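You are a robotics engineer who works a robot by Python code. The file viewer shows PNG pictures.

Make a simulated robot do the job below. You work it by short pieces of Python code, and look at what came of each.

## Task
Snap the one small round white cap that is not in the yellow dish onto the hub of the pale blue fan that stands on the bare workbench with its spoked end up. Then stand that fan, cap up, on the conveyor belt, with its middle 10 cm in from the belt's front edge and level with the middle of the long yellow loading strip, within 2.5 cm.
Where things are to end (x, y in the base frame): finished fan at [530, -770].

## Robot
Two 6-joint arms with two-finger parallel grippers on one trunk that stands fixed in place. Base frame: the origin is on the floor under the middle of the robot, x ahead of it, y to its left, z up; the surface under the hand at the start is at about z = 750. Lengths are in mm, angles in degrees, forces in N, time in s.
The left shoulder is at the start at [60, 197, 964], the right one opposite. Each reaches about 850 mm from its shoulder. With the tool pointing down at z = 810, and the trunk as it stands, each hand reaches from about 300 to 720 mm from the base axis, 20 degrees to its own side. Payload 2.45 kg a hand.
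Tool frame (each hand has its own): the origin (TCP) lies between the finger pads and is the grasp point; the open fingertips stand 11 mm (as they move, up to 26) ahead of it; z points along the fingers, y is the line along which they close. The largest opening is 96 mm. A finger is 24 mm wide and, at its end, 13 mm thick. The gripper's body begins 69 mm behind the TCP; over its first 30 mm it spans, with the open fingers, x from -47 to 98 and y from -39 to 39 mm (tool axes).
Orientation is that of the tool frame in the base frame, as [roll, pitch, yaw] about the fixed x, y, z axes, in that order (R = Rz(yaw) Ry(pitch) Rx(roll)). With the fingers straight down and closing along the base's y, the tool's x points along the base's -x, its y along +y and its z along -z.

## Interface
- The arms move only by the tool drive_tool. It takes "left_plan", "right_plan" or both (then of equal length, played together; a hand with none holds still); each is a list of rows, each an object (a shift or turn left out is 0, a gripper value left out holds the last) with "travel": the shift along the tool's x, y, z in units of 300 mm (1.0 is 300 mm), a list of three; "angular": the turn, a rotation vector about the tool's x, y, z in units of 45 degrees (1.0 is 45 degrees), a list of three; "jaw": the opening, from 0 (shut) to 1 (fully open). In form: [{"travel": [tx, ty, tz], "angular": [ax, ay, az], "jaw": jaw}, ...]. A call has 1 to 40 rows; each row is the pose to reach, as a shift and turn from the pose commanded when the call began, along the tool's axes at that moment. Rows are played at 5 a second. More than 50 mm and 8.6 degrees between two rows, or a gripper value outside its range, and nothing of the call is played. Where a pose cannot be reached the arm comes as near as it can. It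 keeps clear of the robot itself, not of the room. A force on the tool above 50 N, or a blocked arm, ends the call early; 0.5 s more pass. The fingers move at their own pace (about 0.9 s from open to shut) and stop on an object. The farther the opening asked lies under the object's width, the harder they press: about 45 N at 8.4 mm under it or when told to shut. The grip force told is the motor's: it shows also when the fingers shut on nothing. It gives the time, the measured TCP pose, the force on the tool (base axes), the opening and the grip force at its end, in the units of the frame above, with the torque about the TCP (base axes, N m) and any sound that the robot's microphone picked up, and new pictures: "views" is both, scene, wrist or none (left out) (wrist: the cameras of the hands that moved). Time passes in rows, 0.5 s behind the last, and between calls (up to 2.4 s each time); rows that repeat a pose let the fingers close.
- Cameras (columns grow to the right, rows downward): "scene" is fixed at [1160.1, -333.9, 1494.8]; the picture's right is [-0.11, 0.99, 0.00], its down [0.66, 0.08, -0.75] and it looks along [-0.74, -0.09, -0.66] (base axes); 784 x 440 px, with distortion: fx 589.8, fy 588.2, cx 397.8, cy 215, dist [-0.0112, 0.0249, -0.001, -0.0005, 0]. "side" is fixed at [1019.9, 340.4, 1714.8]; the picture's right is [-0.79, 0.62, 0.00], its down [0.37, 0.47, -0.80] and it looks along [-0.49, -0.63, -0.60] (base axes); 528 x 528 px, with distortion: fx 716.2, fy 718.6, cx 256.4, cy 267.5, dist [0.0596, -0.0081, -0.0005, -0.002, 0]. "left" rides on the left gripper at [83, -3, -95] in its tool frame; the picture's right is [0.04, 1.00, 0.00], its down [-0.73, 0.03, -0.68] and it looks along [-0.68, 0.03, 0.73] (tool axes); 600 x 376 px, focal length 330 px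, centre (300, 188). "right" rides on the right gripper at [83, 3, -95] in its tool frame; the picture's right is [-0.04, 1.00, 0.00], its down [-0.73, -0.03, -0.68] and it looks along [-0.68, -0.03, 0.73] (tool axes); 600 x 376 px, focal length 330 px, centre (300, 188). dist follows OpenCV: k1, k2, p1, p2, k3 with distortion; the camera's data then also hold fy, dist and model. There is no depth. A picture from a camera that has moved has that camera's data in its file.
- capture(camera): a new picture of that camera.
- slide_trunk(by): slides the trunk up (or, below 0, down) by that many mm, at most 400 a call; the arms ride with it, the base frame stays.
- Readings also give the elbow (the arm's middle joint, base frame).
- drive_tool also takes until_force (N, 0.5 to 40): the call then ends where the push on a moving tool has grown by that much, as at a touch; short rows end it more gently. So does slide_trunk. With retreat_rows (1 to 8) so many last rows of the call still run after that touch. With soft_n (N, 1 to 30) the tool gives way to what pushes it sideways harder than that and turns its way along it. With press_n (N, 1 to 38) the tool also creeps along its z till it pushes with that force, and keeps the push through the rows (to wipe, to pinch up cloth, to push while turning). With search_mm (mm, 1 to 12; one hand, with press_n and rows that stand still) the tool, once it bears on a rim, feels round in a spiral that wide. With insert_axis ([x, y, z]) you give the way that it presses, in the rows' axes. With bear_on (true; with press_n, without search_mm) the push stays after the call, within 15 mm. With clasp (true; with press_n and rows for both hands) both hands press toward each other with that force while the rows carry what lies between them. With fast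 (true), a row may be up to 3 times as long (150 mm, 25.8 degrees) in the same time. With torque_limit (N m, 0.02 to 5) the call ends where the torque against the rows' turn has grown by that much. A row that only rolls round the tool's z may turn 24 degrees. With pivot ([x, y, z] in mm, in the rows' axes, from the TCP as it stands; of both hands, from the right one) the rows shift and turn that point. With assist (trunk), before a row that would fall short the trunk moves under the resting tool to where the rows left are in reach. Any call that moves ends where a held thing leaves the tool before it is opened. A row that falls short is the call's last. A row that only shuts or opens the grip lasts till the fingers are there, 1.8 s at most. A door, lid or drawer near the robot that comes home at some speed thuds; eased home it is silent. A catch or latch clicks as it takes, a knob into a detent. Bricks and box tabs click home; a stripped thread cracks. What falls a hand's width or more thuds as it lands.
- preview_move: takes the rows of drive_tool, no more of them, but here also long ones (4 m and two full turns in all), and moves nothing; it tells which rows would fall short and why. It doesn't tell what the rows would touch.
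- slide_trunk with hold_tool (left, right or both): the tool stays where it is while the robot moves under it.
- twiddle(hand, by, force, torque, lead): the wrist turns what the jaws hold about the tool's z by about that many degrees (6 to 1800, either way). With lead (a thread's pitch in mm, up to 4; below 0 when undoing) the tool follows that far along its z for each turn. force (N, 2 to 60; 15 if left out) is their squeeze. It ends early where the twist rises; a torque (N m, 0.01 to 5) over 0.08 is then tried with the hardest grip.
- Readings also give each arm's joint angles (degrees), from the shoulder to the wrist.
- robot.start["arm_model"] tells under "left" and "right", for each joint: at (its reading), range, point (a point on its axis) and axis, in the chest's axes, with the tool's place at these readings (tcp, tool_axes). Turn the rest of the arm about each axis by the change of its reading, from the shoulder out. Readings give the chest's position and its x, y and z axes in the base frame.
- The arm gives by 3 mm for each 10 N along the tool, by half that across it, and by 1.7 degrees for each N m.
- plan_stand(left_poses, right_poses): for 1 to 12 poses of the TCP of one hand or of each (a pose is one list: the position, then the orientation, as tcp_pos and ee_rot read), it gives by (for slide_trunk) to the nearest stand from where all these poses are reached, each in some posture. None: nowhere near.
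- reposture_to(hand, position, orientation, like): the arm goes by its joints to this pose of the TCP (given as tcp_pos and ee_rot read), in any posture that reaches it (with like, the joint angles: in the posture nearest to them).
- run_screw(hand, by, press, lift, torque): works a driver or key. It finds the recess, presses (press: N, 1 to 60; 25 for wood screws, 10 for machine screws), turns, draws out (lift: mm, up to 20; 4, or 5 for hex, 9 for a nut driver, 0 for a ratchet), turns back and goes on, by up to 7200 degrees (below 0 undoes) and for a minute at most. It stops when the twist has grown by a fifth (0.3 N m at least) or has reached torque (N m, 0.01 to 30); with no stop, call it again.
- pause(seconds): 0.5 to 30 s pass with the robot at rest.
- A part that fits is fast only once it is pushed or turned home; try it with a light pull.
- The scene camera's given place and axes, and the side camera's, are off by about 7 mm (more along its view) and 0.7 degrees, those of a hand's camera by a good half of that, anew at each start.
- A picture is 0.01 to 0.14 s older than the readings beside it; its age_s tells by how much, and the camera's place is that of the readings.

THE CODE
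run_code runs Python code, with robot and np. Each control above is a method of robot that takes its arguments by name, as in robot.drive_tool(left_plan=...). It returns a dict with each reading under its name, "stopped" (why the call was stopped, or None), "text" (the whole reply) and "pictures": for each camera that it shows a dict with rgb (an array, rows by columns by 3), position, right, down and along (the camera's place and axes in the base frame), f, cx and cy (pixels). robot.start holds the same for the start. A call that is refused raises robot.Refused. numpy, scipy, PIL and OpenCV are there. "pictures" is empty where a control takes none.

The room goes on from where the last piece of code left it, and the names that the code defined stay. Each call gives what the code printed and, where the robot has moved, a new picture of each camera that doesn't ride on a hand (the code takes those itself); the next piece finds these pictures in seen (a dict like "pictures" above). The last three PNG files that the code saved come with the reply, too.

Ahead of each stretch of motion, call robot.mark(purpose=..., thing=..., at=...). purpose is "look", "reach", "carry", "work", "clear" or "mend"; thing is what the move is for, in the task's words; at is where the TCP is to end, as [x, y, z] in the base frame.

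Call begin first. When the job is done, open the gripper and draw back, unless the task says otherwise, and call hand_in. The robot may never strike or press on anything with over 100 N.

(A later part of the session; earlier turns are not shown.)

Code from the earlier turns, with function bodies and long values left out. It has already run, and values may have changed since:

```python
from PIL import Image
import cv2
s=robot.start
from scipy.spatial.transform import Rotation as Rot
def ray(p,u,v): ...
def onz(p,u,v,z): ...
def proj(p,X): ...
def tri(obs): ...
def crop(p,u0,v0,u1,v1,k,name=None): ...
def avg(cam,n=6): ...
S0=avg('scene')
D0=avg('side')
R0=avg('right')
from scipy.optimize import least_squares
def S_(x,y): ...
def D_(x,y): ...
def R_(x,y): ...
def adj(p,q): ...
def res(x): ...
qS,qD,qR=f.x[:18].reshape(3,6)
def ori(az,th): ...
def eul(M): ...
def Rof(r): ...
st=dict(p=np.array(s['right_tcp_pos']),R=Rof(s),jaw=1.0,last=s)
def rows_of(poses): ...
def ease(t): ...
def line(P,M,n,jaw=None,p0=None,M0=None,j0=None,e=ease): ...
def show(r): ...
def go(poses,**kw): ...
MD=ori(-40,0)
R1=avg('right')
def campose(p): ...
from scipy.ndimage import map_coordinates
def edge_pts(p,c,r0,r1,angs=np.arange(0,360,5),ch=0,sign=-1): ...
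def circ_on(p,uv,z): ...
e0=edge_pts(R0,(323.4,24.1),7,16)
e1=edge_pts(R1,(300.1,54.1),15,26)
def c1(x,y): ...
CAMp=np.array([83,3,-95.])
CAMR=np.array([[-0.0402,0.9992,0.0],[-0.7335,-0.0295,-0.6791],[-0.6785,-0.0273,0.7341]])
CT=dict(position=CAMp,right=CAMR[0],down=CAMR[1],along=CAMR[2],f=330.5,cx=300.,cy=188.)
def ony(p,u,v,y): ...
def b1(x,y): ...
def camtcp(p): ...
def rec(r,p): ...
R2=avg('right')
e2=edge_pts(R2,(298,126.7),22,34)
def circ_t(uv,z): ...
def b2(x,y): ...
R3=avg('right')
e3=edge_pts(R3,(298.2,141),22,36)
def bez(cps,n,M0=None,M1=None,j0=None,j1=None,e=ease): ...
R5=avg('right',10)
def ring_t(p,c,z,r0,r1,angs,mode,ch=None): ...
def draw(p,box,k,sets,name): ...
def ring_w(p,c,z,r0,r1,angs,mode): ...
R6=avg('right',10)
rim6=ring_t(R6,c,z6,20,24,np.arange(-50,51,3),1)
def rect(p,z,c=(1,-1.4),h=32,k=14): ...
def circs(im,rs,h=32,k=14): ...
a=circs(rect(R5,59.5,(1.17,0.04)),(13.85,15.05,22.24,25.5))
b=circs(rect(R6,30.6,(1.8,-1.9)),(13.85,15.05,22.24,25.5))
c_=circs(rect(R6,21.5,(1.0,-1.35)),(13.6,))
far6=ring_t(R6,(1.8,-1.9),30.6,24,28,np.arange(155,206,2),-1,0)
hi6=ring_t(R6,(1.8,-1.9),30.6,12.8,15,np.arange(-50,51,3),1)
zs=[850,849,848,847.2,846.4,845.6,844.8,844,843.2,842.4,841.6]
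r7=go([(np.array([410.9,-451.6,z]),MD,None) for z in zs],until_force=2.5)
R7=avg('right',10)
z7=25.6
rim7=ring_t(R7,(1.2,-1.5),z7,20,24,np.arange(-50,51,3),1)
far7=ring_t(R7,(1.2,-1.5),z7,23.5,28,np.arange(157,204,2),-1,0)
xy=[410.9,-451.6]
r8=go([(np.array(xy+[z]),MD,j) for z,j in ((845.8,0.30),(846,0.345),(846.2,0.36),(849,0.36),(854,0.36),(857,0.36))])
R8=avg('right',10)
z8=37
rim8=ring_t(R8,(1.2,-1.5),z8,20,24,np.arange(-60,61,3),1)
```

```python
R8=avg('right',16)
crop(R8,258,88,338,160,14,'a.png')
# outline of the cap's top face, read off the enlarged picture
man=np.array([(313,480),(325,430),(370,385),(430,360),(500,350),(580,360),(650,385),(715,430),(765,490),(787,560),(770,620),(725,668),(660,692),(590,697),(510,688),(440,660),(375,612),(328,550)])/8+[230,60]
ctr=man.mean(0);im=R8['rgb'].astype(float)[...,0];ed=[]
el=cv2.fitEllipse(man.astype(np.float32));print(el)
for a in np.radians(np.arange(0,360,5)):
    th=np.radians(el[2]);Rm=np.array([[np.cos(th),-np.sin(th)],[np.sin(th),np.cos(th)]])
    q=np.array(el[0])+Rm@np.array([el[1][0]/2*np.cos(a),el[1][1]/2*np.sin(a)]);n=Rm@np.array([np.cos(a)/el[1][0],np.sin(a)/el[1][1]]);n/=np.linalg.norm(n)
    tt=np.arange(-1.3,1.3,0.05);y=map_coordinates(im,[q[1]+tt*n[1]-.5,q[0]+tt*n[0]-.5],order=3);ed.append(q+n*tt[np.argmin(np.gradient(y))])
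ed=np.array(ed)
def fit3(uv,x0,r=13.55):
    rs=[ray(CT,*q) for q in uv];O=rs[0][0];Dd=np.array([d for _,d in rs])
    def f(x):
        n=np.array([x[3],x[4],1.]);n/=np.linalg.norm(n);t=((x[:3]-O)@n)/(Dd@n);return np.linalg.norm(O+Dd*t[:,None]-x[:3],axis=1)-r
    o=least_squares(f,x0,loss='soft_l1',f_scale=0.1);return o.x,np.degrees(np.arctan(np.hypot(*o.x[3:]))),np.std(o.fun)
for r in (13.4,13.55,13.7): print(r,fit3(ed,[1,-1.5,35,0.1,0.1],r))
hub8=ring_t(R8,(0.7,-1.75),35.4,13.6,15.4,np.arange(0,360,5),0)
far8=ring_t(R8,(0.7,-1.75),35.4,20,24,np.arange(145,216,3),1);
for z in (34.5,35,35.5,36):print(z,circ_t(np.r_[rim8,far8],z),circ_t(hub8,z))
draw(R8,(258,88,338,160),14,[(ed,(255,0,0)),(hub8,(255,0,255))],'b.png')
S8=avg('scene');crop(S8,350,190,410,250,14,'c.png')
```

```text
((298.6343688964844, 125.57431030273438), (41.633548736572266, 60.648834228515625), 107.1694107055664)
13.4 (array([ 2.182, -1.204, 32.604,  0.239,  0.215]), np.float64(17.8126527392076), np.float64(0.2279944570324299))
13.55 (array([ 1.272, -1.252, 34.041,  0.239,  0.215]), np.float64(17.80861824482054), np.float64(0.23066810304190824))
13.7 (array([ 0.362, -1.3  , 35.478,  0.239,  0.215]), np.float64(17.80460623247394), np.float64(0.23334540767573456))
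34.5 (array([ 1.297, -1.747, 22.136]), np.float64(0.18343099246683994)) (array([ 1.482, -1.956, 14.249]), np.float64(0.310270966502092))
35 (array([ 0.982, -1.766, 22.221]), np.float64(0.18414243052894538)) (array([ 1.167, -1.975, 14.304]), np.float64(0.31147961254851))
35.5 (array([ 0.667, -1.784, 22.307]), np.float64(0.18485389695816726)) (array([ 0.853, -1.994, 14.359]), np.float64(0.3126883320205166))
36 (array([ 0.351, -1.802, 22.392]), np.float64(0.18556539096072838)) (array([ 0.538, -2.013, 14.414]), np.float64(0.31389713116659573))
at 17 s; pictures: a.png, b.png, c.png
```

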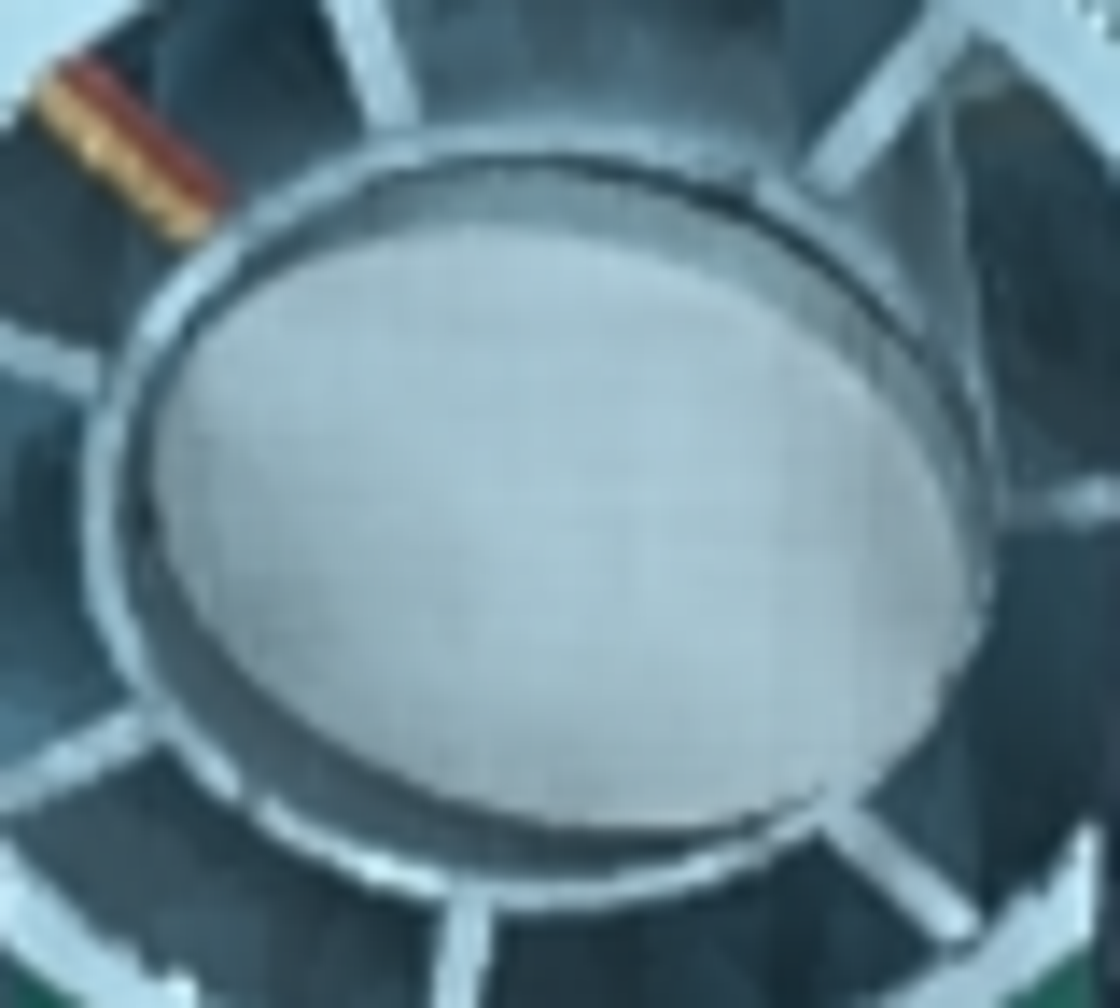

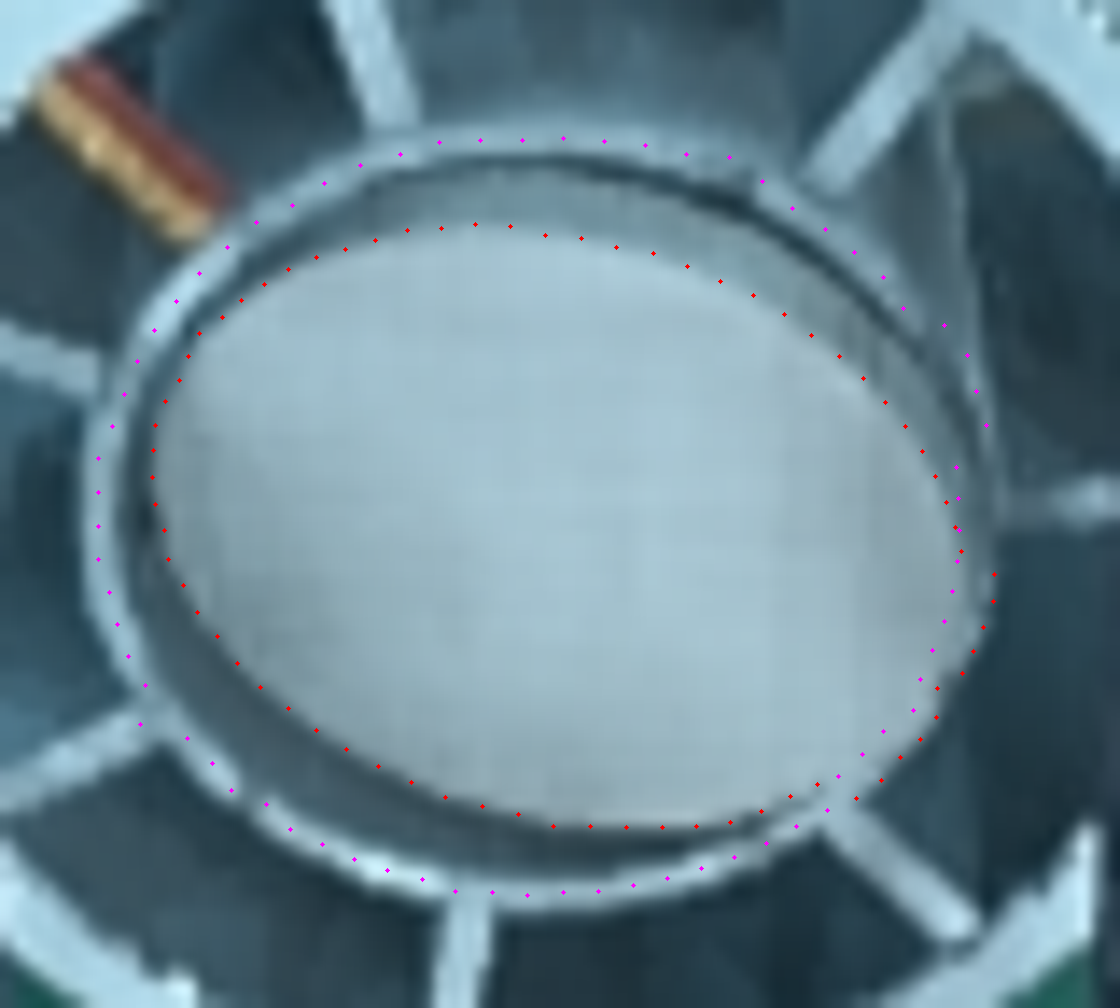

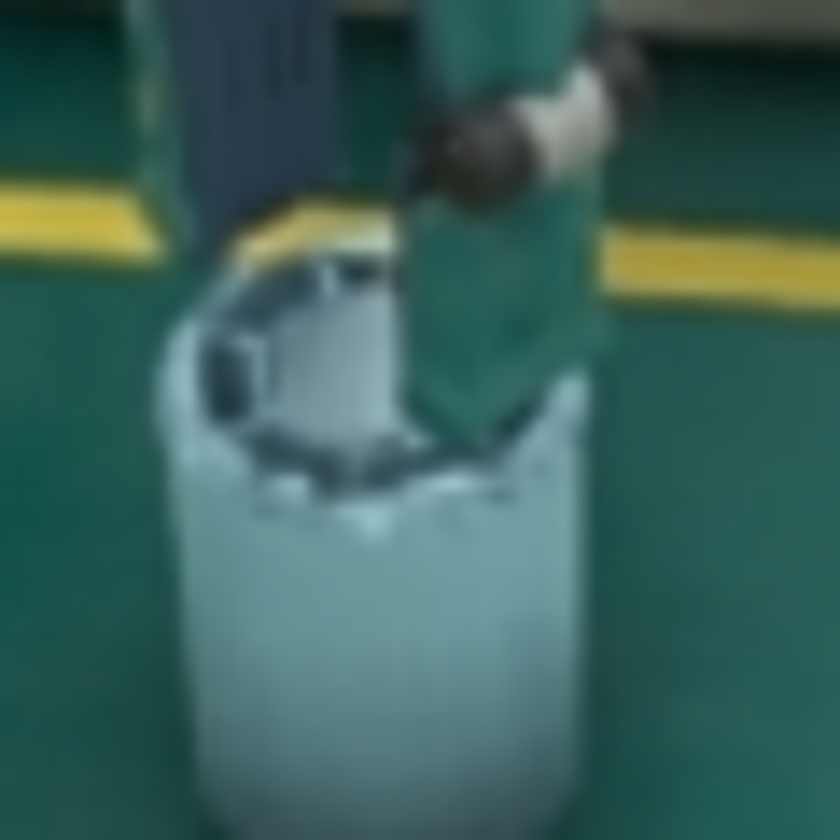

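```python
def prof(p,X):
    uv=proj(p,X);im=p['rgb'].astype(float)[...,0]
    ok=(uv[:,0]>1)&(uv[:,1]>1)&(uv[:,0]<im.shape[1]-1)&(uv[:,1]<im.shape[0]-1)
    return map_coordinates(im,[uv[:,1]-.5,uv[:,0]-.5],order=3) if ok.all() else None
def tape(p,axis,c,alongs):
    o=[]
    for a in alongs:
        t=np.arange(c-9.5,c+9.5,0.05) if axis==1 else np.arange(c-12,c+12,0.05)
        X=np.c_[np.full(len(t),a),t,np.full(len(t),750.)] if axis==1 else np.c_[t,np.full(len(t),a),np.full(len(t),750.)]
        y=prof(p,X)
        if y is None: continue
        g=np.gradient(y)
        if g.max()<0.6 or g.min()>-0.6: continue
        o.append((a,t[np.argmax(g)],t[np.argmin(g)]))
    return np.array(o)
def lin(T,at):
    m=(T[:,1]+T[:,2])/2;w=T[:,2]-T[:,1];k=abs(w-np.median(w))<0.8
    return np.polyval(np.polyfit(T[k,0],m[k],1),at),np.median(w),np.polyval(np.polyfit(T[k,0],T[k,1],1),at),k.sum()
eS=edge_pts(S0,(440.4,232.3),3,11);eD=edge_pts(D0,(308.6,377),3,11)
SA,DA=adj(S0,qS),adj(D0,qD)
for n,p,e in (('R0',R0,e0),('R1',R1,e1),('R2',R2,e2),('R3',R3,e3),('S',SA,eS),('D',DA,eD)):
    x=circ_on(p,e,750)[0];c=np.array(p['position']);par=(x[:2]-c[:2])/(c[2]-750)
    Ty=tape(p,1,-317.5,np.r_[np.arange(328,365,2.),np.arange(470,500,2.)] if n in('R2','R3') else np.arange(335,480,3.))
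    Tx=tape(p,0,311,np.arange(-420,-330,2.))
    ly=lin(Ty,371);lx=lin(Tx,-342) if len(Tx)>3 else (np.nan,)*4
    print(n,x,'par',par,'tapeY',np.array(ly),'tapeX',np.array(lx),'dy %.2f dx %.2f'%(x[1]-ly[0],x[0]-lx[0]))
g=(255*(R3['rgb']/255.)**0.5).astype(np.uint8);crop(g,258,100,338,175,14,'a.png')
g=(255*(R5['rgb']/255.)**0.8).astype(np.uint8);crop(g,258,65,338,145,14,'b.png')
crop(R7,258,95,338,175,14,'c.png')
```

```text
R0 [ 372.747 -342.096   13.753] par [0.298 0.053] tapeY [-309.603   -2.35  -308.283   22.   ] tapeX [nan nan nan nan] dy -32.49 dx nan
R1 [ 369.913 -341.675   13.767] par [ 0.28  -0.256] tapeY [-315.869   12.25  -321.991   41.   ] tapeX [308.88   12.25  302.789  25.   ] dy -25.81 dx 61.03
R2 [ 372.297 -341.923   14.045] par [ 0.47 -0.43] tapeY [-315.229   12.35  -321.397   32.   ] tapeX [309.943  12.35  303.796  39.   ] dy -26.69 dx 62.35
R3 [ 372.402 -342.312   13.978] par [ 0.514 -0.474] tapeY [-315.658   12.25  -321.787   33.   ] tapeX [310.302  12.25  304.191  40.   ] dy -26.65 dx 62.10
S [ 368.939 -342.266   14.067] par [-1.055 -0.014] tapeY [-317.455   12.35  -323.609   49.   ] tapeX [311.721  12.95  305.227  44.   ] dy -24.81 dx 57.22
D [ 371.072 -342.819   13.685] par [-0.672 -0.704] tapeY [-316.087   12.45  -322.307   49.   ] tapeX [313.241  12.85  306.812  45.   ] dy -26.73 dx 57.83
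at 17 s; pictures: a.png, b.png, c.png
```

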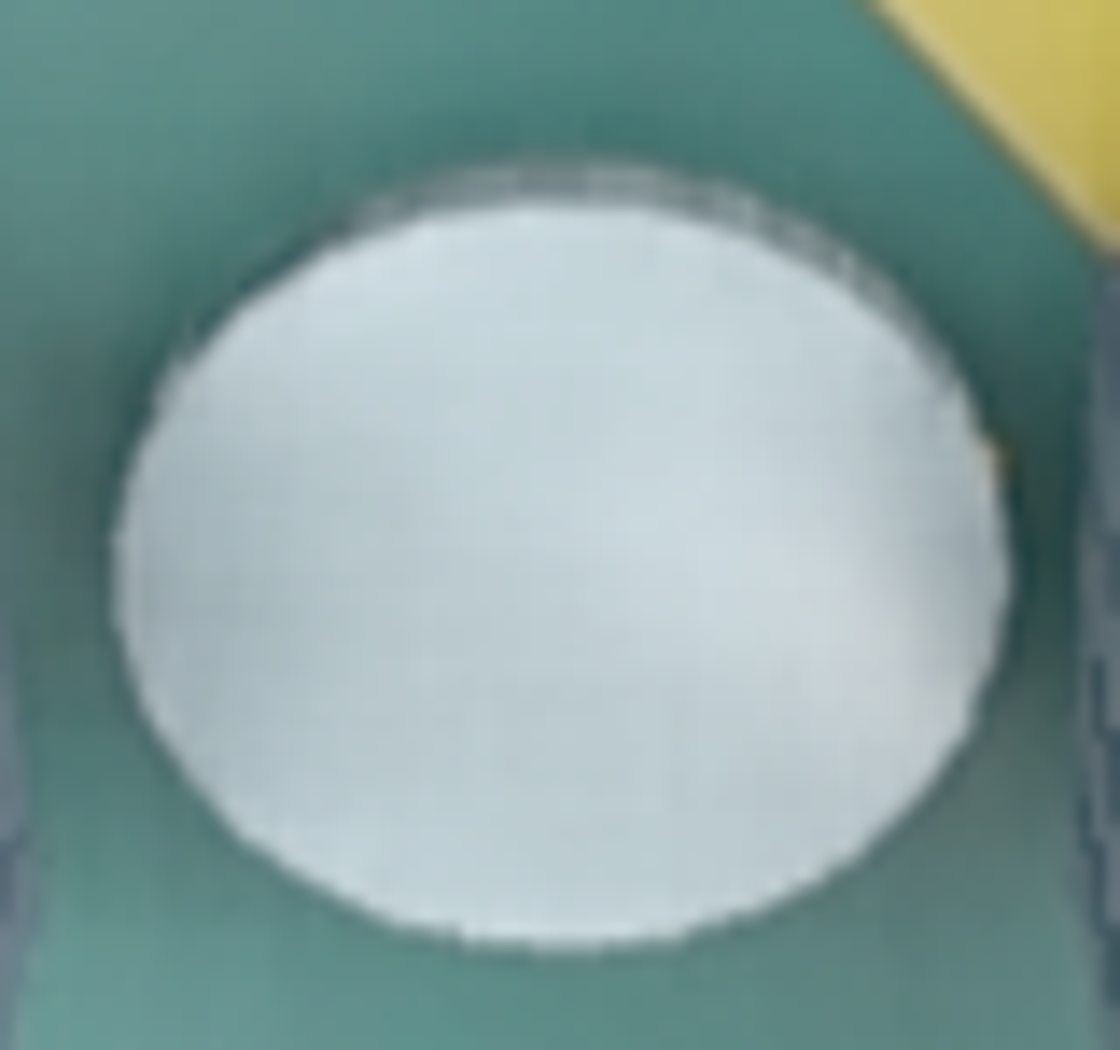

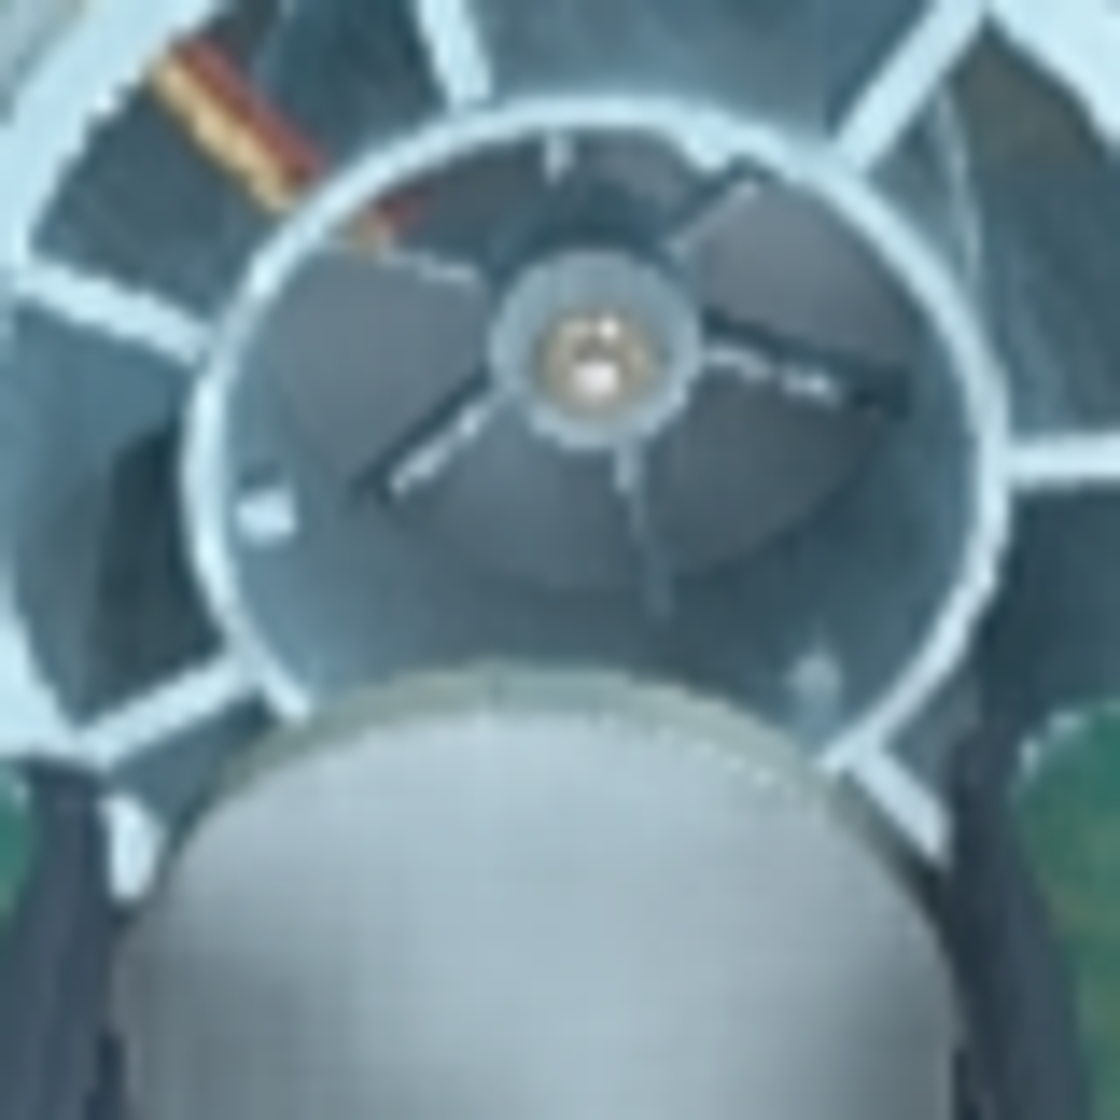

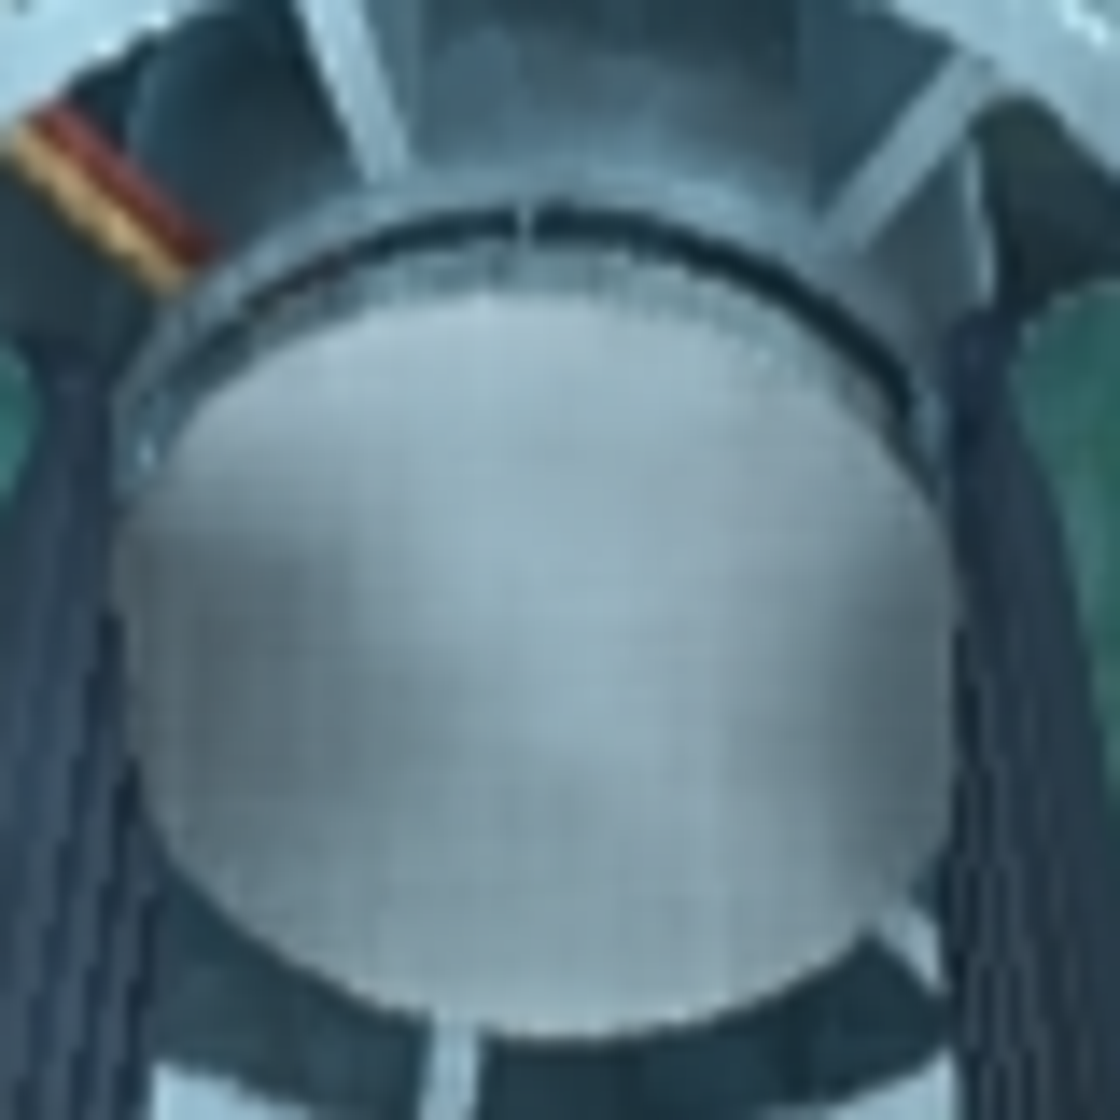

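```python
ang=np.degrees(np.arctan2(ed[:,1]-125.5,ed[:,0]-298.6));good=~((ang>2)&(ang<62))
for r in (13.3,13.45,13.6,13.75): print(r,fit3(ed[good],[1,-1.5,35,0.1,0.1],r))
S8=avg('scene',20)
# fan top in the scene camera: calibrate on the first picture
hS=ring_w(SA,(411,-452),817,12.5,16.5,np.arange(0,360,10),0);print('hub in S',circ_on(SA,hS,819))
hubS=np.r_[circ_on(SA,hS,819)[0][:2],819]
hubT=np.array([0.7,-1.8,35.45])
def toS(Xt): return hubS+(np.atleast_2d(Xt)-hubT)@MD.T
def circ3(c,n,r,N=48):
    n=np.array(n,float);n/=np.linalg.norm(n);a=np.cross(n,[0,1,0]);a/=np.linalg.norm(a);b=np.cross(n,a)
    t=np.linspace(0,2*np.pi,N,endpoint=False);return np.array(c)+r*(np.outer(np.cos(t),a)+np.outer(np.sin(t),b))
x,_,_=fit3(ed[good],[1,-1.5,35,0.1,0.1],13.55)
ims=[]
for d0 in (None,0.5,-1.5,-3.7):
    box=(358,200,396,232);k=16
    sets=[]
    if d0 is not None:
        c=CAMp+(x[:3]-CAMp)*(35.45+d0+95)/(x[2]+95)
        sets=[(proj(SA,toS(circ3(c,[x[3],x[4],1],13.55))),(255,0,0)),(proj(SA,toS(circ3(hubT,[0,0,1],22.3))),(255,255,0))]
    draw(S8,box,k,sets,'t.png');ims.append(np.array(Image.open('t.png')))
Image.fromarray(np.vstack([np.hstack(ims[:2]),np.hstack(ims[2:])])).save('a.png')
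draw(S0,(358,200,396,232),20,[(proj(SA,toS(circ3(hubT,[0,0,1],22.3))),(255,255,0)),(proj(SA,toS(circ3(hubT,[0,0,1],14.4))),(255,0,0))],'b.png')
D8=avg('side',10);crop(D8,230,305,280,365,16,'c.png')
```

```text
13.3 (array([ 1.644, -1.363, 33.605,  0.223,  0.204]), np.float64(16.817568773729576), np.float64(0.06711355404523255))
13.45 (array([ 0.727, -1.412, 35.056,  0.223,  0.204]), np.float64(16.817459195949017), np.float64(0.0678727008086649))
13.6 (array([-0.191, -1.462, 36.507,  0.223,  0.204]), np.float64(16.817350897904287), np.float64(0.06863189154168965))
13.75 (array([-1.109, -1.511, 37.958,  0.223,  0.204]), np.float64(16.817243985228707), np.float64(0.06939112490174944))
hub in S (array([ 413.613, -452.105,   14.1  ]), np.float64(0.8356140286263759))
at 17 s; pictures: a.png, b.png, c.png
```

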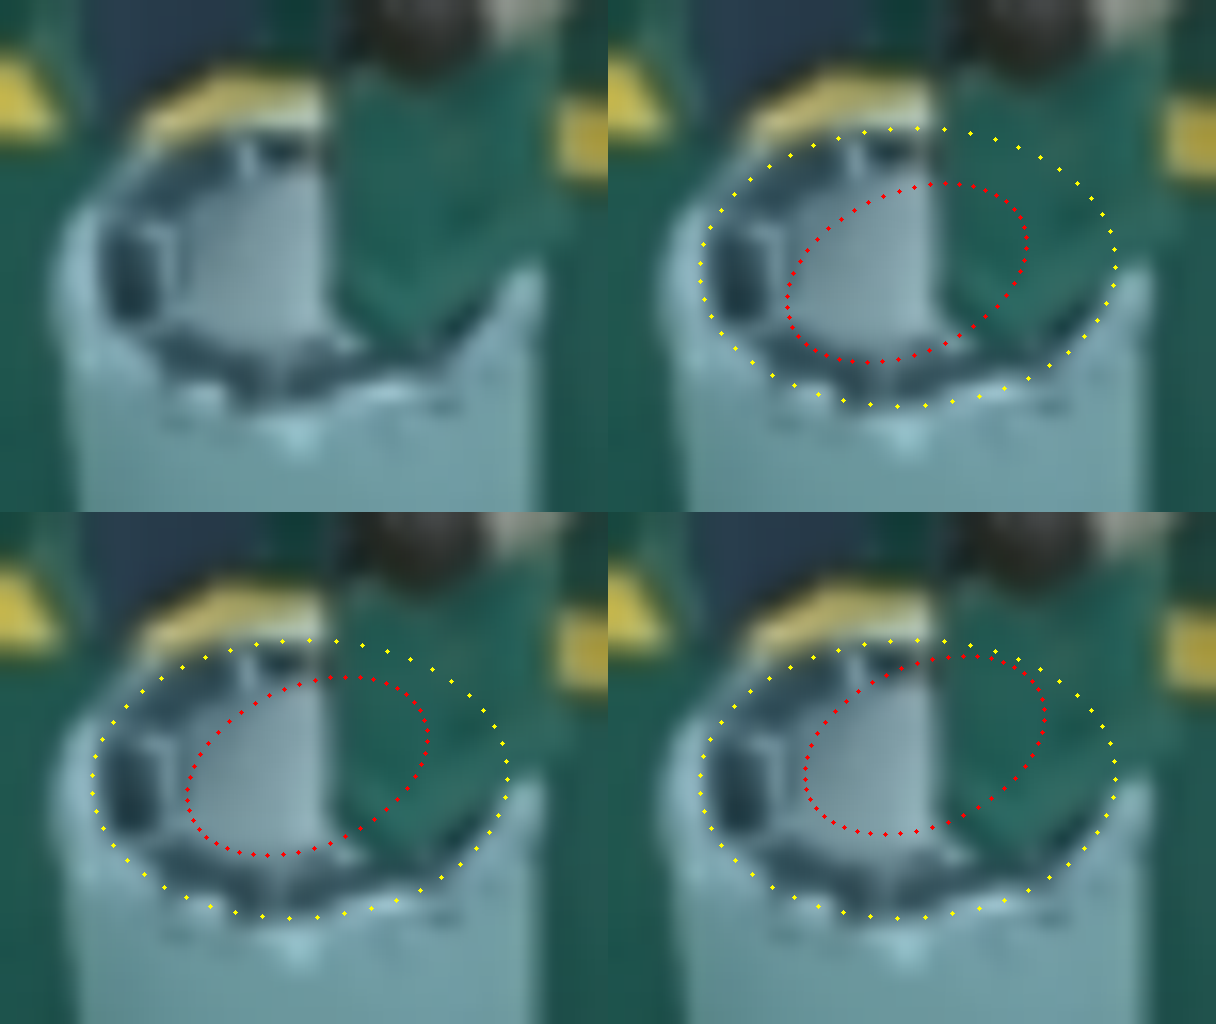

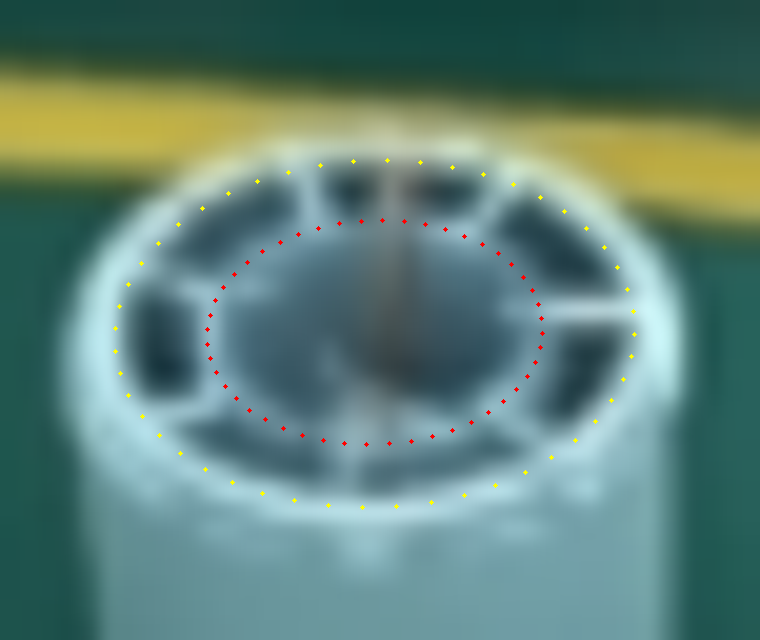

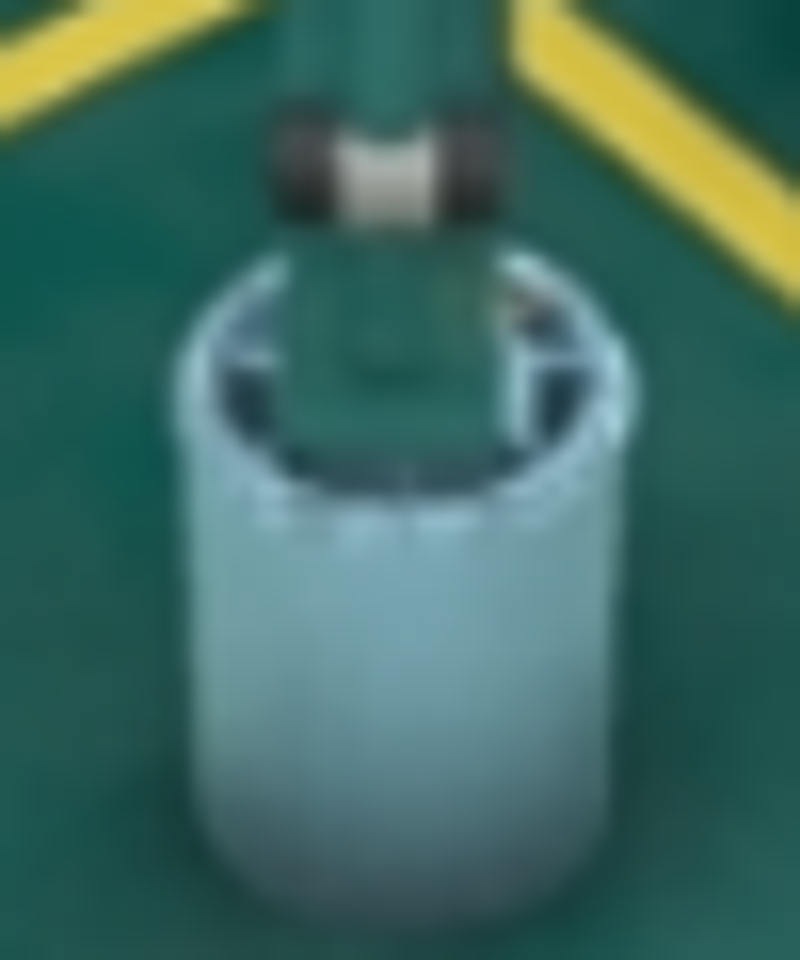

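```python
robot.mark(purpose='mend',thing='small round white cap, tilted in the hub',at=[411,-451,846])
seq=[(857,0.2),(856.5,0.09),(855.5,0.09),(854.3,0.09)]+[(z,0.09) for z in np.arange(853.3,843,-0.9)]
r9=go([(np.array(xy+[z]),MD,j) for z,j in seq],until_force=4)
R9=avg('right',12);rec(r9,R9)
def rimfit(p,z,c=(0.8,-1.7)):
    e=ring_t(p,c,z,20,24,np.arange(-50,51,3),1);x=circ_t(e,z)[0]
    z2=(z+95)*22.3/x[2]-95;return e,z2,circ_t(e,z2)
print(rimfit(R9,27)[1:])
crop(R9,230,70,370,200,8,'a.png');S9=avg('scene',10);crop(S9,350,190,410,250,14,'c.png')
```

```text
t 21.1 stop: stopped in row 16 (right hand): the force on the tool changed by as much as was asked; the commanded pose now lies on the row's line, as far along as the tool got | pos [409.8, -451.0, 843.2] rot [-179.9, 0.0, 140.0] F [-1.0, -1.2, 3.4] T [0.0, 0.04, -0.02] w 9.9 g 0.0 q [30.1, 19.2, 0.0, 102.6, -22.8, 50.2, 23.3] chest [0.3, -1.3, 961.6]
   > right joints allow a turn about the tool's z of: [150.0, -190.0]
   > heard: snap
   > stopped in row 16 (right hand): the force on the tool changed by as much as was asked; the commanded pose now lies on the row's line, as far along as the tool got
cmd [ 409.8 -451.   843.2] read [ 409.8 -451.   843.2] cam [ 411.08  -449.256  843.629]
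(np.float64(23.61101581599202), (array([ 1.318, -1.221, 22.299]), np.float64(0.1239858051285194)))
at 21 s; pictures: scene, side, a.png, c.png
```

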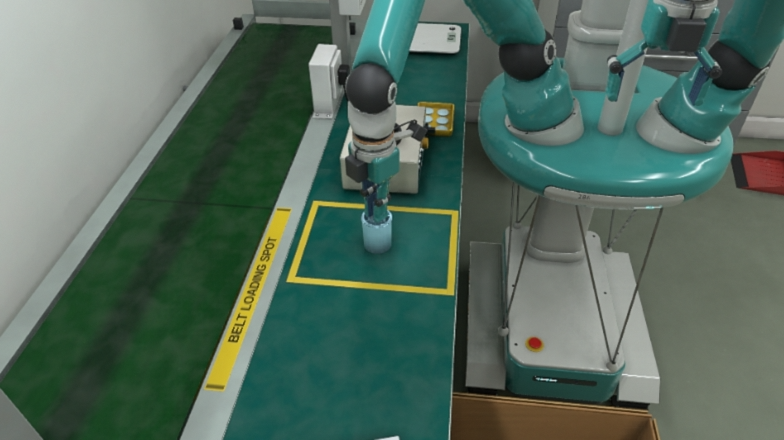

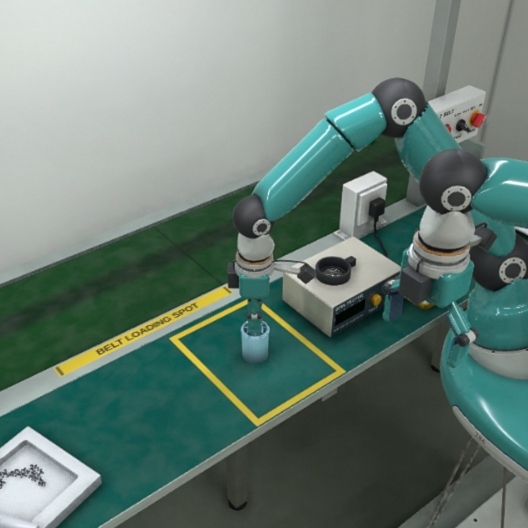

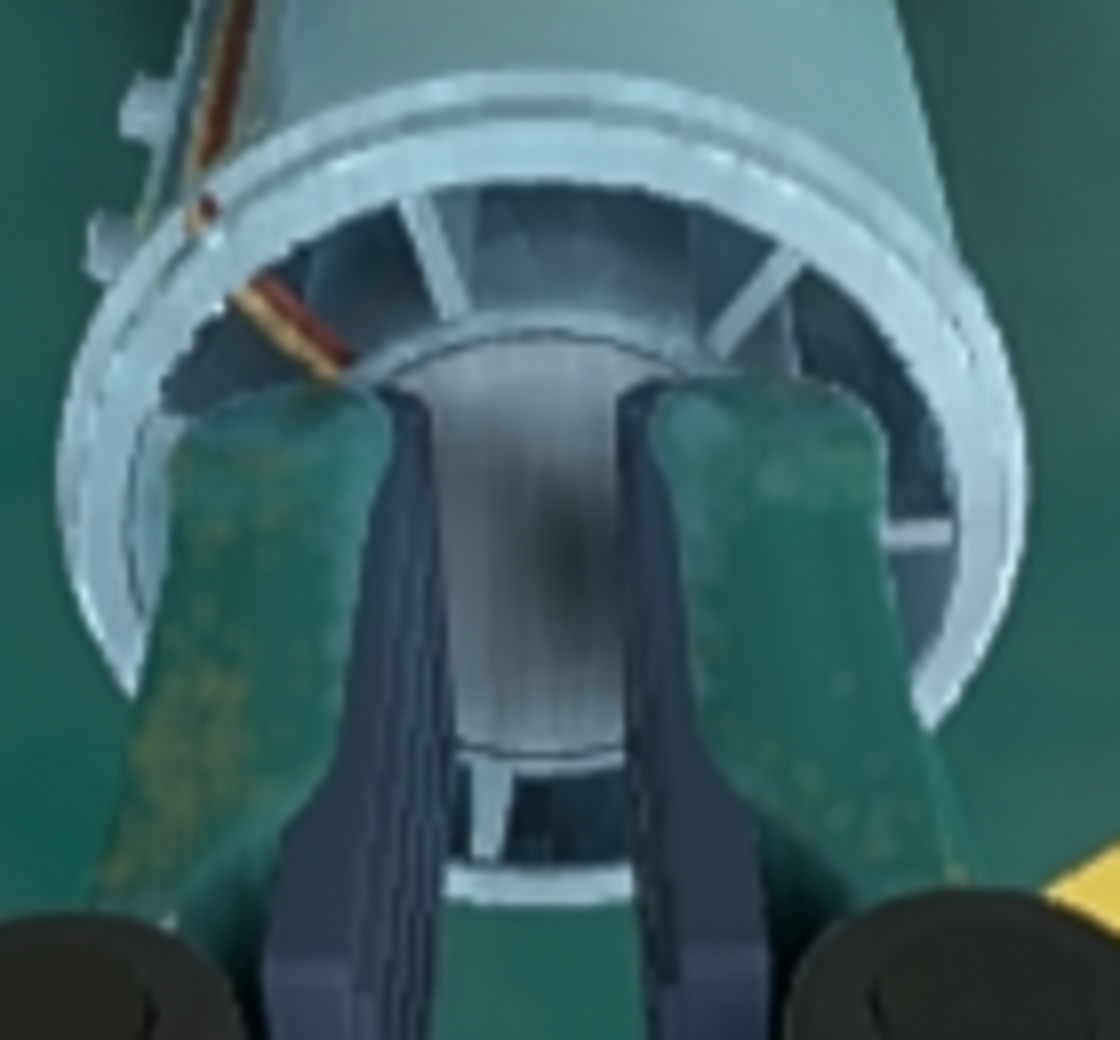

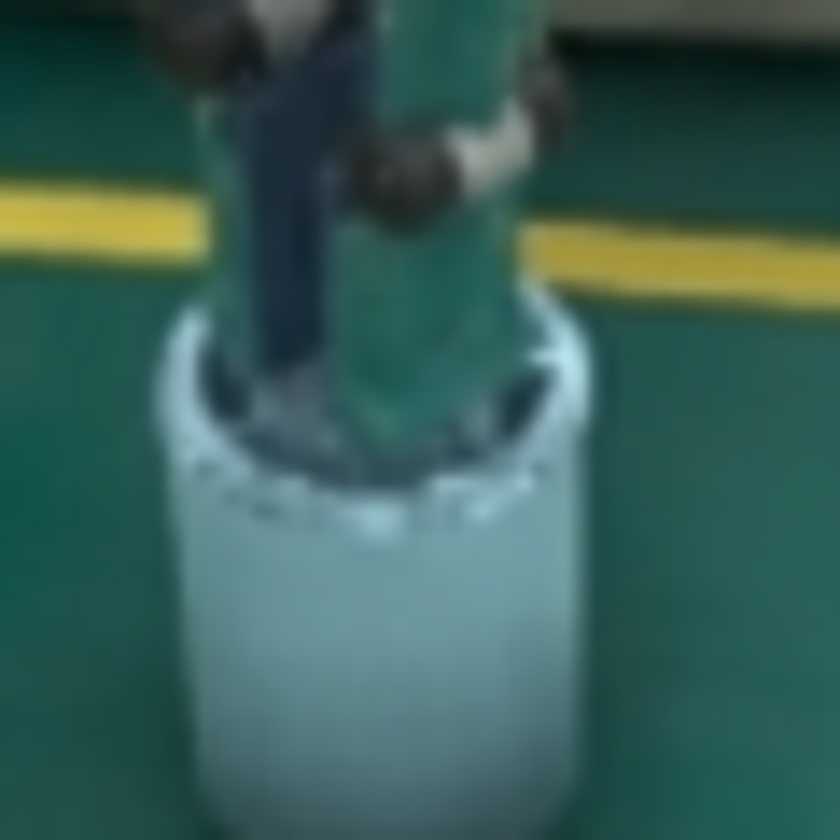

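```python
am=s['arm_model']['right'];CH=np.array([0.5,-1.4,961.6])
idx=[0,1,3,4,5,6]
def fk(q):
    Rr=np.eye(3);t=np.zeros(3);pts_=[]
    for i in range(7):
        if i==2: continue
        a=np.array(am['axis'][i]);a/=np.linalg.norm(a);p=np.array(am['point'][i]);Ri=Rot.from_rotvec(a*np.radians(q[i]-am['at'][i])).as_matrix()
        pts_.append(Rr@p+t+CH)
        t=t+Rr@(p-Ri@p);Rr=Rr@Ri
    return Rr@np.array(am['tcp'])+t+CH,Rr@np.array(am['tool_axes']).T,pts_
def ik(P,M,q0):
    def f(x):
        q=np.zeros(7);q[idx]=x;p,R_,_=fk(q);return np.r_[p-P,Rot.from_matrix(M.T@R_).as_rotvec()*300]
    o=least_squares(f,np.array(q0)[idx]);q=np.zeros(7);q[idx]=o.x;return q,np.linalg.norm(o.fun)
qn=np.array(r9['right_joint angles']);print(fk(qn)[0])
np.set_printoptions(precision=1,suppress=True)
for th in (36,40,44,48):
    for az in (-45,-52,-60):
        q,e=ik(np.array([530,-770,798.]),ori(az,th),[50,60,0,30,-40,30,40]);print('place',th,az,q[idx],round(e,1))
for th in (42,46):
  for az in (-100,-85,-70,-55,-40,-25,-10,5):
    q=qn.copy();Q=[]
    for P,M,_ in line([411,-451,798],ori(az,th),12,p0=[411,-451,860],M0=MD): q,e=ik(P,M,q);Q.append(q)
    Q=np.array(Q);print('grasp',th,az,q[idx],round(e,1),'min|q5|',abs(Q[:,5]).min().round(),'maxstep',abs(np.diff(Q,axis=0)).max().round(),'elbow',fk(q)[2][2])
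```

```text
[ 409.973 -452.461  845.302]
place 36 -45 [ 49.7  56.   37.1 -11.3  35.8  -3.5] 0.0
place 36 -52 [ 48.2  56.1  37.7 -20.5  35.9  10.6] 0.0
place 36 -60 [ 46.5  57.3  35.8 -29.5  38.6  25.1] 0.0
place 40 -45 [ 50.1  52.6  46.3 -12.4  26.1  -2.2] 0.0
place 40 -52 [ 48.4  52.8  46.8 -25.9  26.6  16.3] 0.0
place 40 -60 [ 46.5  53.9  45.3 -38.   30.1  34. ] 0.0
place 44 -45 [ 50.4  50.5  53.  -14.   17.5  -0.5] 0.0
place 44 -52 [ 48.6  50.7  53.5 -34.8  18.7  25.3] 0.0
place 44 -60 [ 46.5  51.8  52.1 -50.2  23.6  46.4] 0.0
place 48 -45 [ 50.8  49.2  58.4 -17.5   9.6   2.9] 0.0
place 48 -52 [ 48.8  49.4  58.8 -52.7  12.3  43.2] 0.0
place 48 -60 [ 46.5  50.5  57.4 -68.1  19.2  64.3] 0.0
grasp 42 -100 [ 14.9  32.9 115.9 -80.4  62.5 148.5] 0.0 min|q5| 42.0 maxstep 16.0 elbow [ 264.8 -339.4 1190.3]
grasp 42 -85 [ 16.3  29.1 124.6 -94.3  56.3 148. ] 0.0 min|q5| 38.0 maxstep 16.0 elbow [ 246.1 -343.9 1203.1]
grasp 42 -70 [  19.5   25.3  131.9 -110.7   50.4  147.8] 0.0 min|q5| 33.0 maxstep 17.0 elbow [ 225.2 -352.1 1213.1]
grasp 42 -55 [  24.9   21.8  137.1 -129.5   44.1  147.9] 0.0 min|q5| 27.0 maxstep 19.0 elbow [ 202.7 -362.7 1220.1]
grasp 42 -40 [  31.9   18.8  139.6 -151.2   36.8  149.4] 0.0 min|q5| 19.0 maxstep 25.0 elbow [ 180.2 -373.6 1224.4]
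grasp 42 -25 [  39.5   16.9  138.9 -178.1   28.8  156.1] 0.0 min|q5| 11.0 maxstep 40.0 elbow [ 161.2 -383.2 1225.8]
grasp 42 -10 [  46.1   16.4  135.1 -214.9   22.9  174.6] 0.0 min|q5| 2.0 maxstep 95.0 elbow [ 149.1 -392.3 1223.6]
grasp 42 5 [  50.8   17.5  128.9  102.    23.5 -158.4] 0.0 min|q5| 8.0 maxstep 48.0 elbow [ 145.  -402.3 1217.2]
grasp 46 -100 [ 13.9  34.9 116.1 -82.8  66.1 151.9] 0.0 min|q5| 42.0 maxstep 16.0 elbow [ 274.2 -335.5 1183.9]
grasp 46 -85 [ 15.3  31.  125.5 -97.4  60.5 152.4] 0.0 min|q5| 38.0 maxstep 17.0 elbow [ 255.7 -340.8 1197.3]
grasp 46 -70 [  18.7   27.2  133.4 -114.6   55.4  153. ] 0.0 min|q5| 33.0 maxstep 18.0 elbow [ 234.7 -350.7 1207.5]
grasp 46 -55 [  24.5   23.5  139.1 -134.4   50.2  153.4] 0.0 min|q5| 27.0 maxstep 21.0 elbow [ 211.2 -363.7 1214.5]
grasp 46 -40 [  32.3   20.4  141.8 -156.7   43.7  154.4] 0.0 min|q5| 19.0 maxstep 26.0 elbow [ 186.6 -377.1 1218.9]
grasp 46 -25 [  40.7   18.2  141.1 -182.7   36.   159.3] 0.0 min|q5| 11.0 maxstep 44.0 elbow [ 164.7 -388.5 1220.6]
grasp 46 -10 [ 48.   17.5 137.  -35.5 -29.7  -6.8] 0.0 min|q5| 5.0 maxstep 53.0 elbow [ 150.1 -398.2 1218.7]
grasp 46 5 [  52.9   18.6  130.2  107.    29.  -165.3] 0.0 min|q5| 8.0 maxstep 62.0 elbow [ 144.5 -408.5 1212.3]
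at 21 s; pictures: none, as the robot has not moved
```

```python
st['p']=np.array([410.9,-451.6,845.2]);st['R']=MD
for th in (30,33,36,40,45):
    q,e=ik(np.array([530,-770,798.]),ori(-52,th),[50,60,0,30,-40,30,40]);print('place',th,q[idx],round(e,1),robot.plan_stand(right_poses=[[530,-770,798]+eul(ori(-52,th))])['text'])
    for az in (-70,-55,-40):
        q=qn.copy();Q=[]
        for P,M,_ in line([411,-451,798],ori(az,th),12,p0=[411,-451,860],M0=MD): q,e=ik(P,M,q);Q.append(q)
        Q=np.array(Q);print('   grasp',th,az,q[idx],'min|q5|',abs(Q[:,5]).min().round(),'maxstep',abs(np.diff(Q,axis=0)).max().round(),robot.plan_stand(right_poses=[[411,-451,798]+eul(ori(az,th))])['text'])
for th in (33,36,40,45):
    Mg=ori(-55,th);Mp=ori(-52,th)
    ps=[([411,-451,865],MD,None),([411,-451,830],ori(-50,th*0.6),None),([411,-451,798],Mg,None),([415,-460,830],Mg,None),([470,-610,835],Mg,None),([530,-770,825],Mp,None),([530,-770,795],Mp,None)]
    print(th,robot.preview_move(right_plan=rows_of(ps))['text'])
```

```text
place 30 [ 48.   66.4  13.2 -15.4  55.    4. ] 4.7 by: None
   grasp 30 -70 [ 22.6  21.7 126.  -92.3  38.1 126.3] min|q5| 33.0 maxstep 13.0 by: 0.0
   grasp 30 -55 [  26.4   18.9  129.7 -104.7   30.   121.5] min|q5| 27.0 maxstep 13.0 by: 0.0
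   grasp 30 -40 [  31.2   16.7  131.4 -118.3   20.9  117.4] min|q5| 19.0 maxstep 16.0 by: 0.0
place 33 [ 48.1  60.5  26.9 -17.5  44.9   7. ] 0.0 by: None
   grasp 33 -70 [ 21.8  22.3 127.7 -97.9  40.6 132.6] min|q5| 33.0 maxstep 14.0 by: 0.0
   grasp 33 -55 [  26.    19.3  131.7 -112.7   32.7  129.9] min|q5| 27.0 maxstep 15.0 by: 0.0
   grasp 33 -40 [  31.3   16.9  133.6 -130.    23.9  128.8] min|q5| 19.0 maxstep 19.0 by: 0.0
place 36 [ 48.2  56.1  37.7 -20.5  35.9  10.6] 0.0 by: None
   grasp 36 -70 [  21.    23.1  129.2 -102.9   43.6  138.3] min|q5| 33.0 maxstep 15.0 by: 0.0
   grasp 36 -55 [  25.6   19.9  133.6 -119.4   36.1  136.9] min|q5| 27.0 maxstep 17.0 by: 0.0
   grasp 36 -40 [  31.5   17.3  135.7 -139.    27.6  137.6] min|q5| 19.0 maxstep 20.0 by: 0.0
place 40 [ 48.4  52.8  46.8 -25.9  26.6  16.3] 0.0 by: None
   grasp 40 -70 [  20.    24.5  131.  -108.4   48.   144.9] min|q5| 33.0 maxstep 16.0 by: 0.0
   grasp 40 -55 [  25.1   21.1  136.  -126.6   41.3  144.7] min|q5| 27.0 maxstep 18.0 by: 0.0
   grasp 40 -40 [  31.8   18.2  138.3 -147.8   33.6  146.1] min|q5| 19.0 maxstep 24.0 by: 0.0
place 45 [ 48.6  50.3  54.9 -38.1  17.   28.6] 0.0 by: 0.0
   grasp 45 -70 [  18.9   26.7  133.  -113.7   54.1  151.8] min|q5| 33.0 maxstep 18.0 by: 0.0
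   grasp 45 -55 [  24.6   23.1  138.6 -133.3   48.6  152.2] min|q5| 27.0 maxstep 21.0 by: 0.0
   grasp 45 -40 [  32.2   19.9  141.3 -155.4   41.9  153.3] min|q5| 19.0 maxstep 25.0 by: 0.0
33 every row is in reach
36 every row is in reach
40 every row is in reach
45 every row is in reach
at 21 s; pictures: scene, side
```

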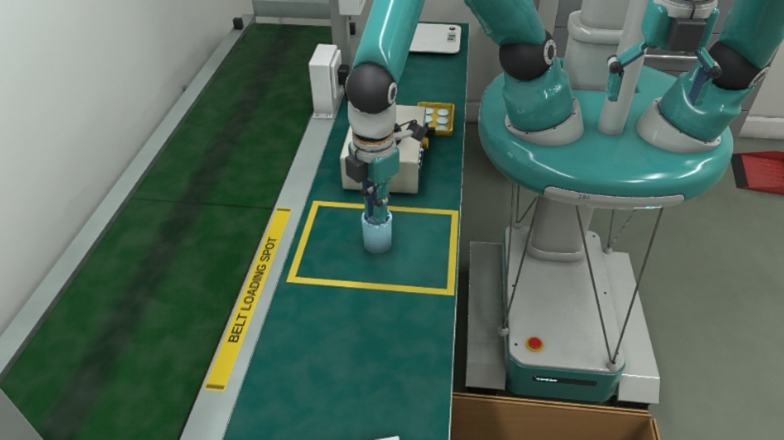

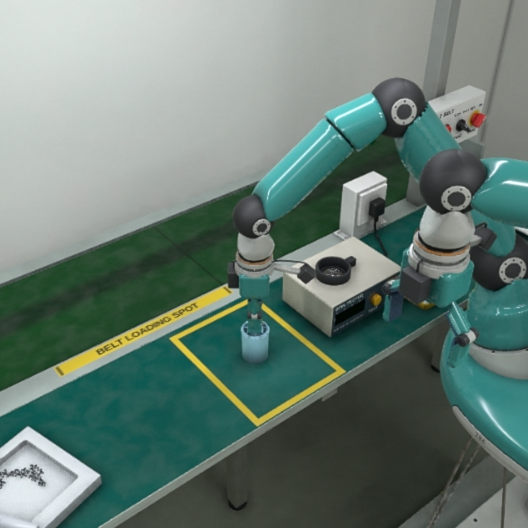

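```python
np.set_printoptions(precision=2,suppress=True)
st['p']=np.array([410.9,-451.6,844.5]);st['R']=MD
robot.mark(purpose='work',thing='small round white cap: press it home',at=[411,-451,843])
r10=go([(np.array(xy+[z]),MD,None) for z in (843,841.7,841)])
robot.mark(purpose='reach',thing='pale blue fan',at=[411,-451,791])
MG=ori(-50,37);Mh=ori(-44,15)
ps=[(np.array(xy+[848]),MD,None)]+line([409,-449.5,864],Mh,4,p0=xy+[848],M0=MD,jaw=0.82,j0=0.3)
r11=go(ps)
R11=avg('right',12);rec(r11,R11)
u,v=proj(R11,[[411,-451,819]])[0];u,v=int(u),int(v);crop(R11,u-65,v-60,u+65,v+60,8,'a.png')
Image.fromarray(R11['rgb']).resize((1200,752),Image.LANCZOS).save('b.png')
```

```text
t 21.8 stop: None | pos [409.7, -451.0, 843.0] rot [-179.9, 0.1, 140.0] F [-1.5, 0.4, 9.6] T [0.0, 0.09, 0.02] w 9.9 g 0.0 q [30.2, 19.3, 0.0, 102.6, -22.8, 50.0, 23.3] chest [0.0, -1.0, 961.7]
   > right joints allow a turn about the tool's z of: [150.0, -190.0]
t 23.3 stop: None | pos [409.3, -449.0, 863.5] rot [180.0, 15.0, 136.1] F [-0.4, -1.6, -0.3] T [0.03, 0.01, 0.01] w 78.3 g 0.1 q [27.4, 10.6, 0.0, 116.1, -38.9, 34.6, 43.4] chest [0.7, -1.4, 961.6]
   > right joints allow a turn about the tool's z of: [130.0, -210.0]
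cmd [ 409.  -449.5  864. ] read [ 409.3 -449.   863.5] cam [ 410.68 -448.41  862.29]
at 23 s; pictures: scene, side, a.png, b.png
```

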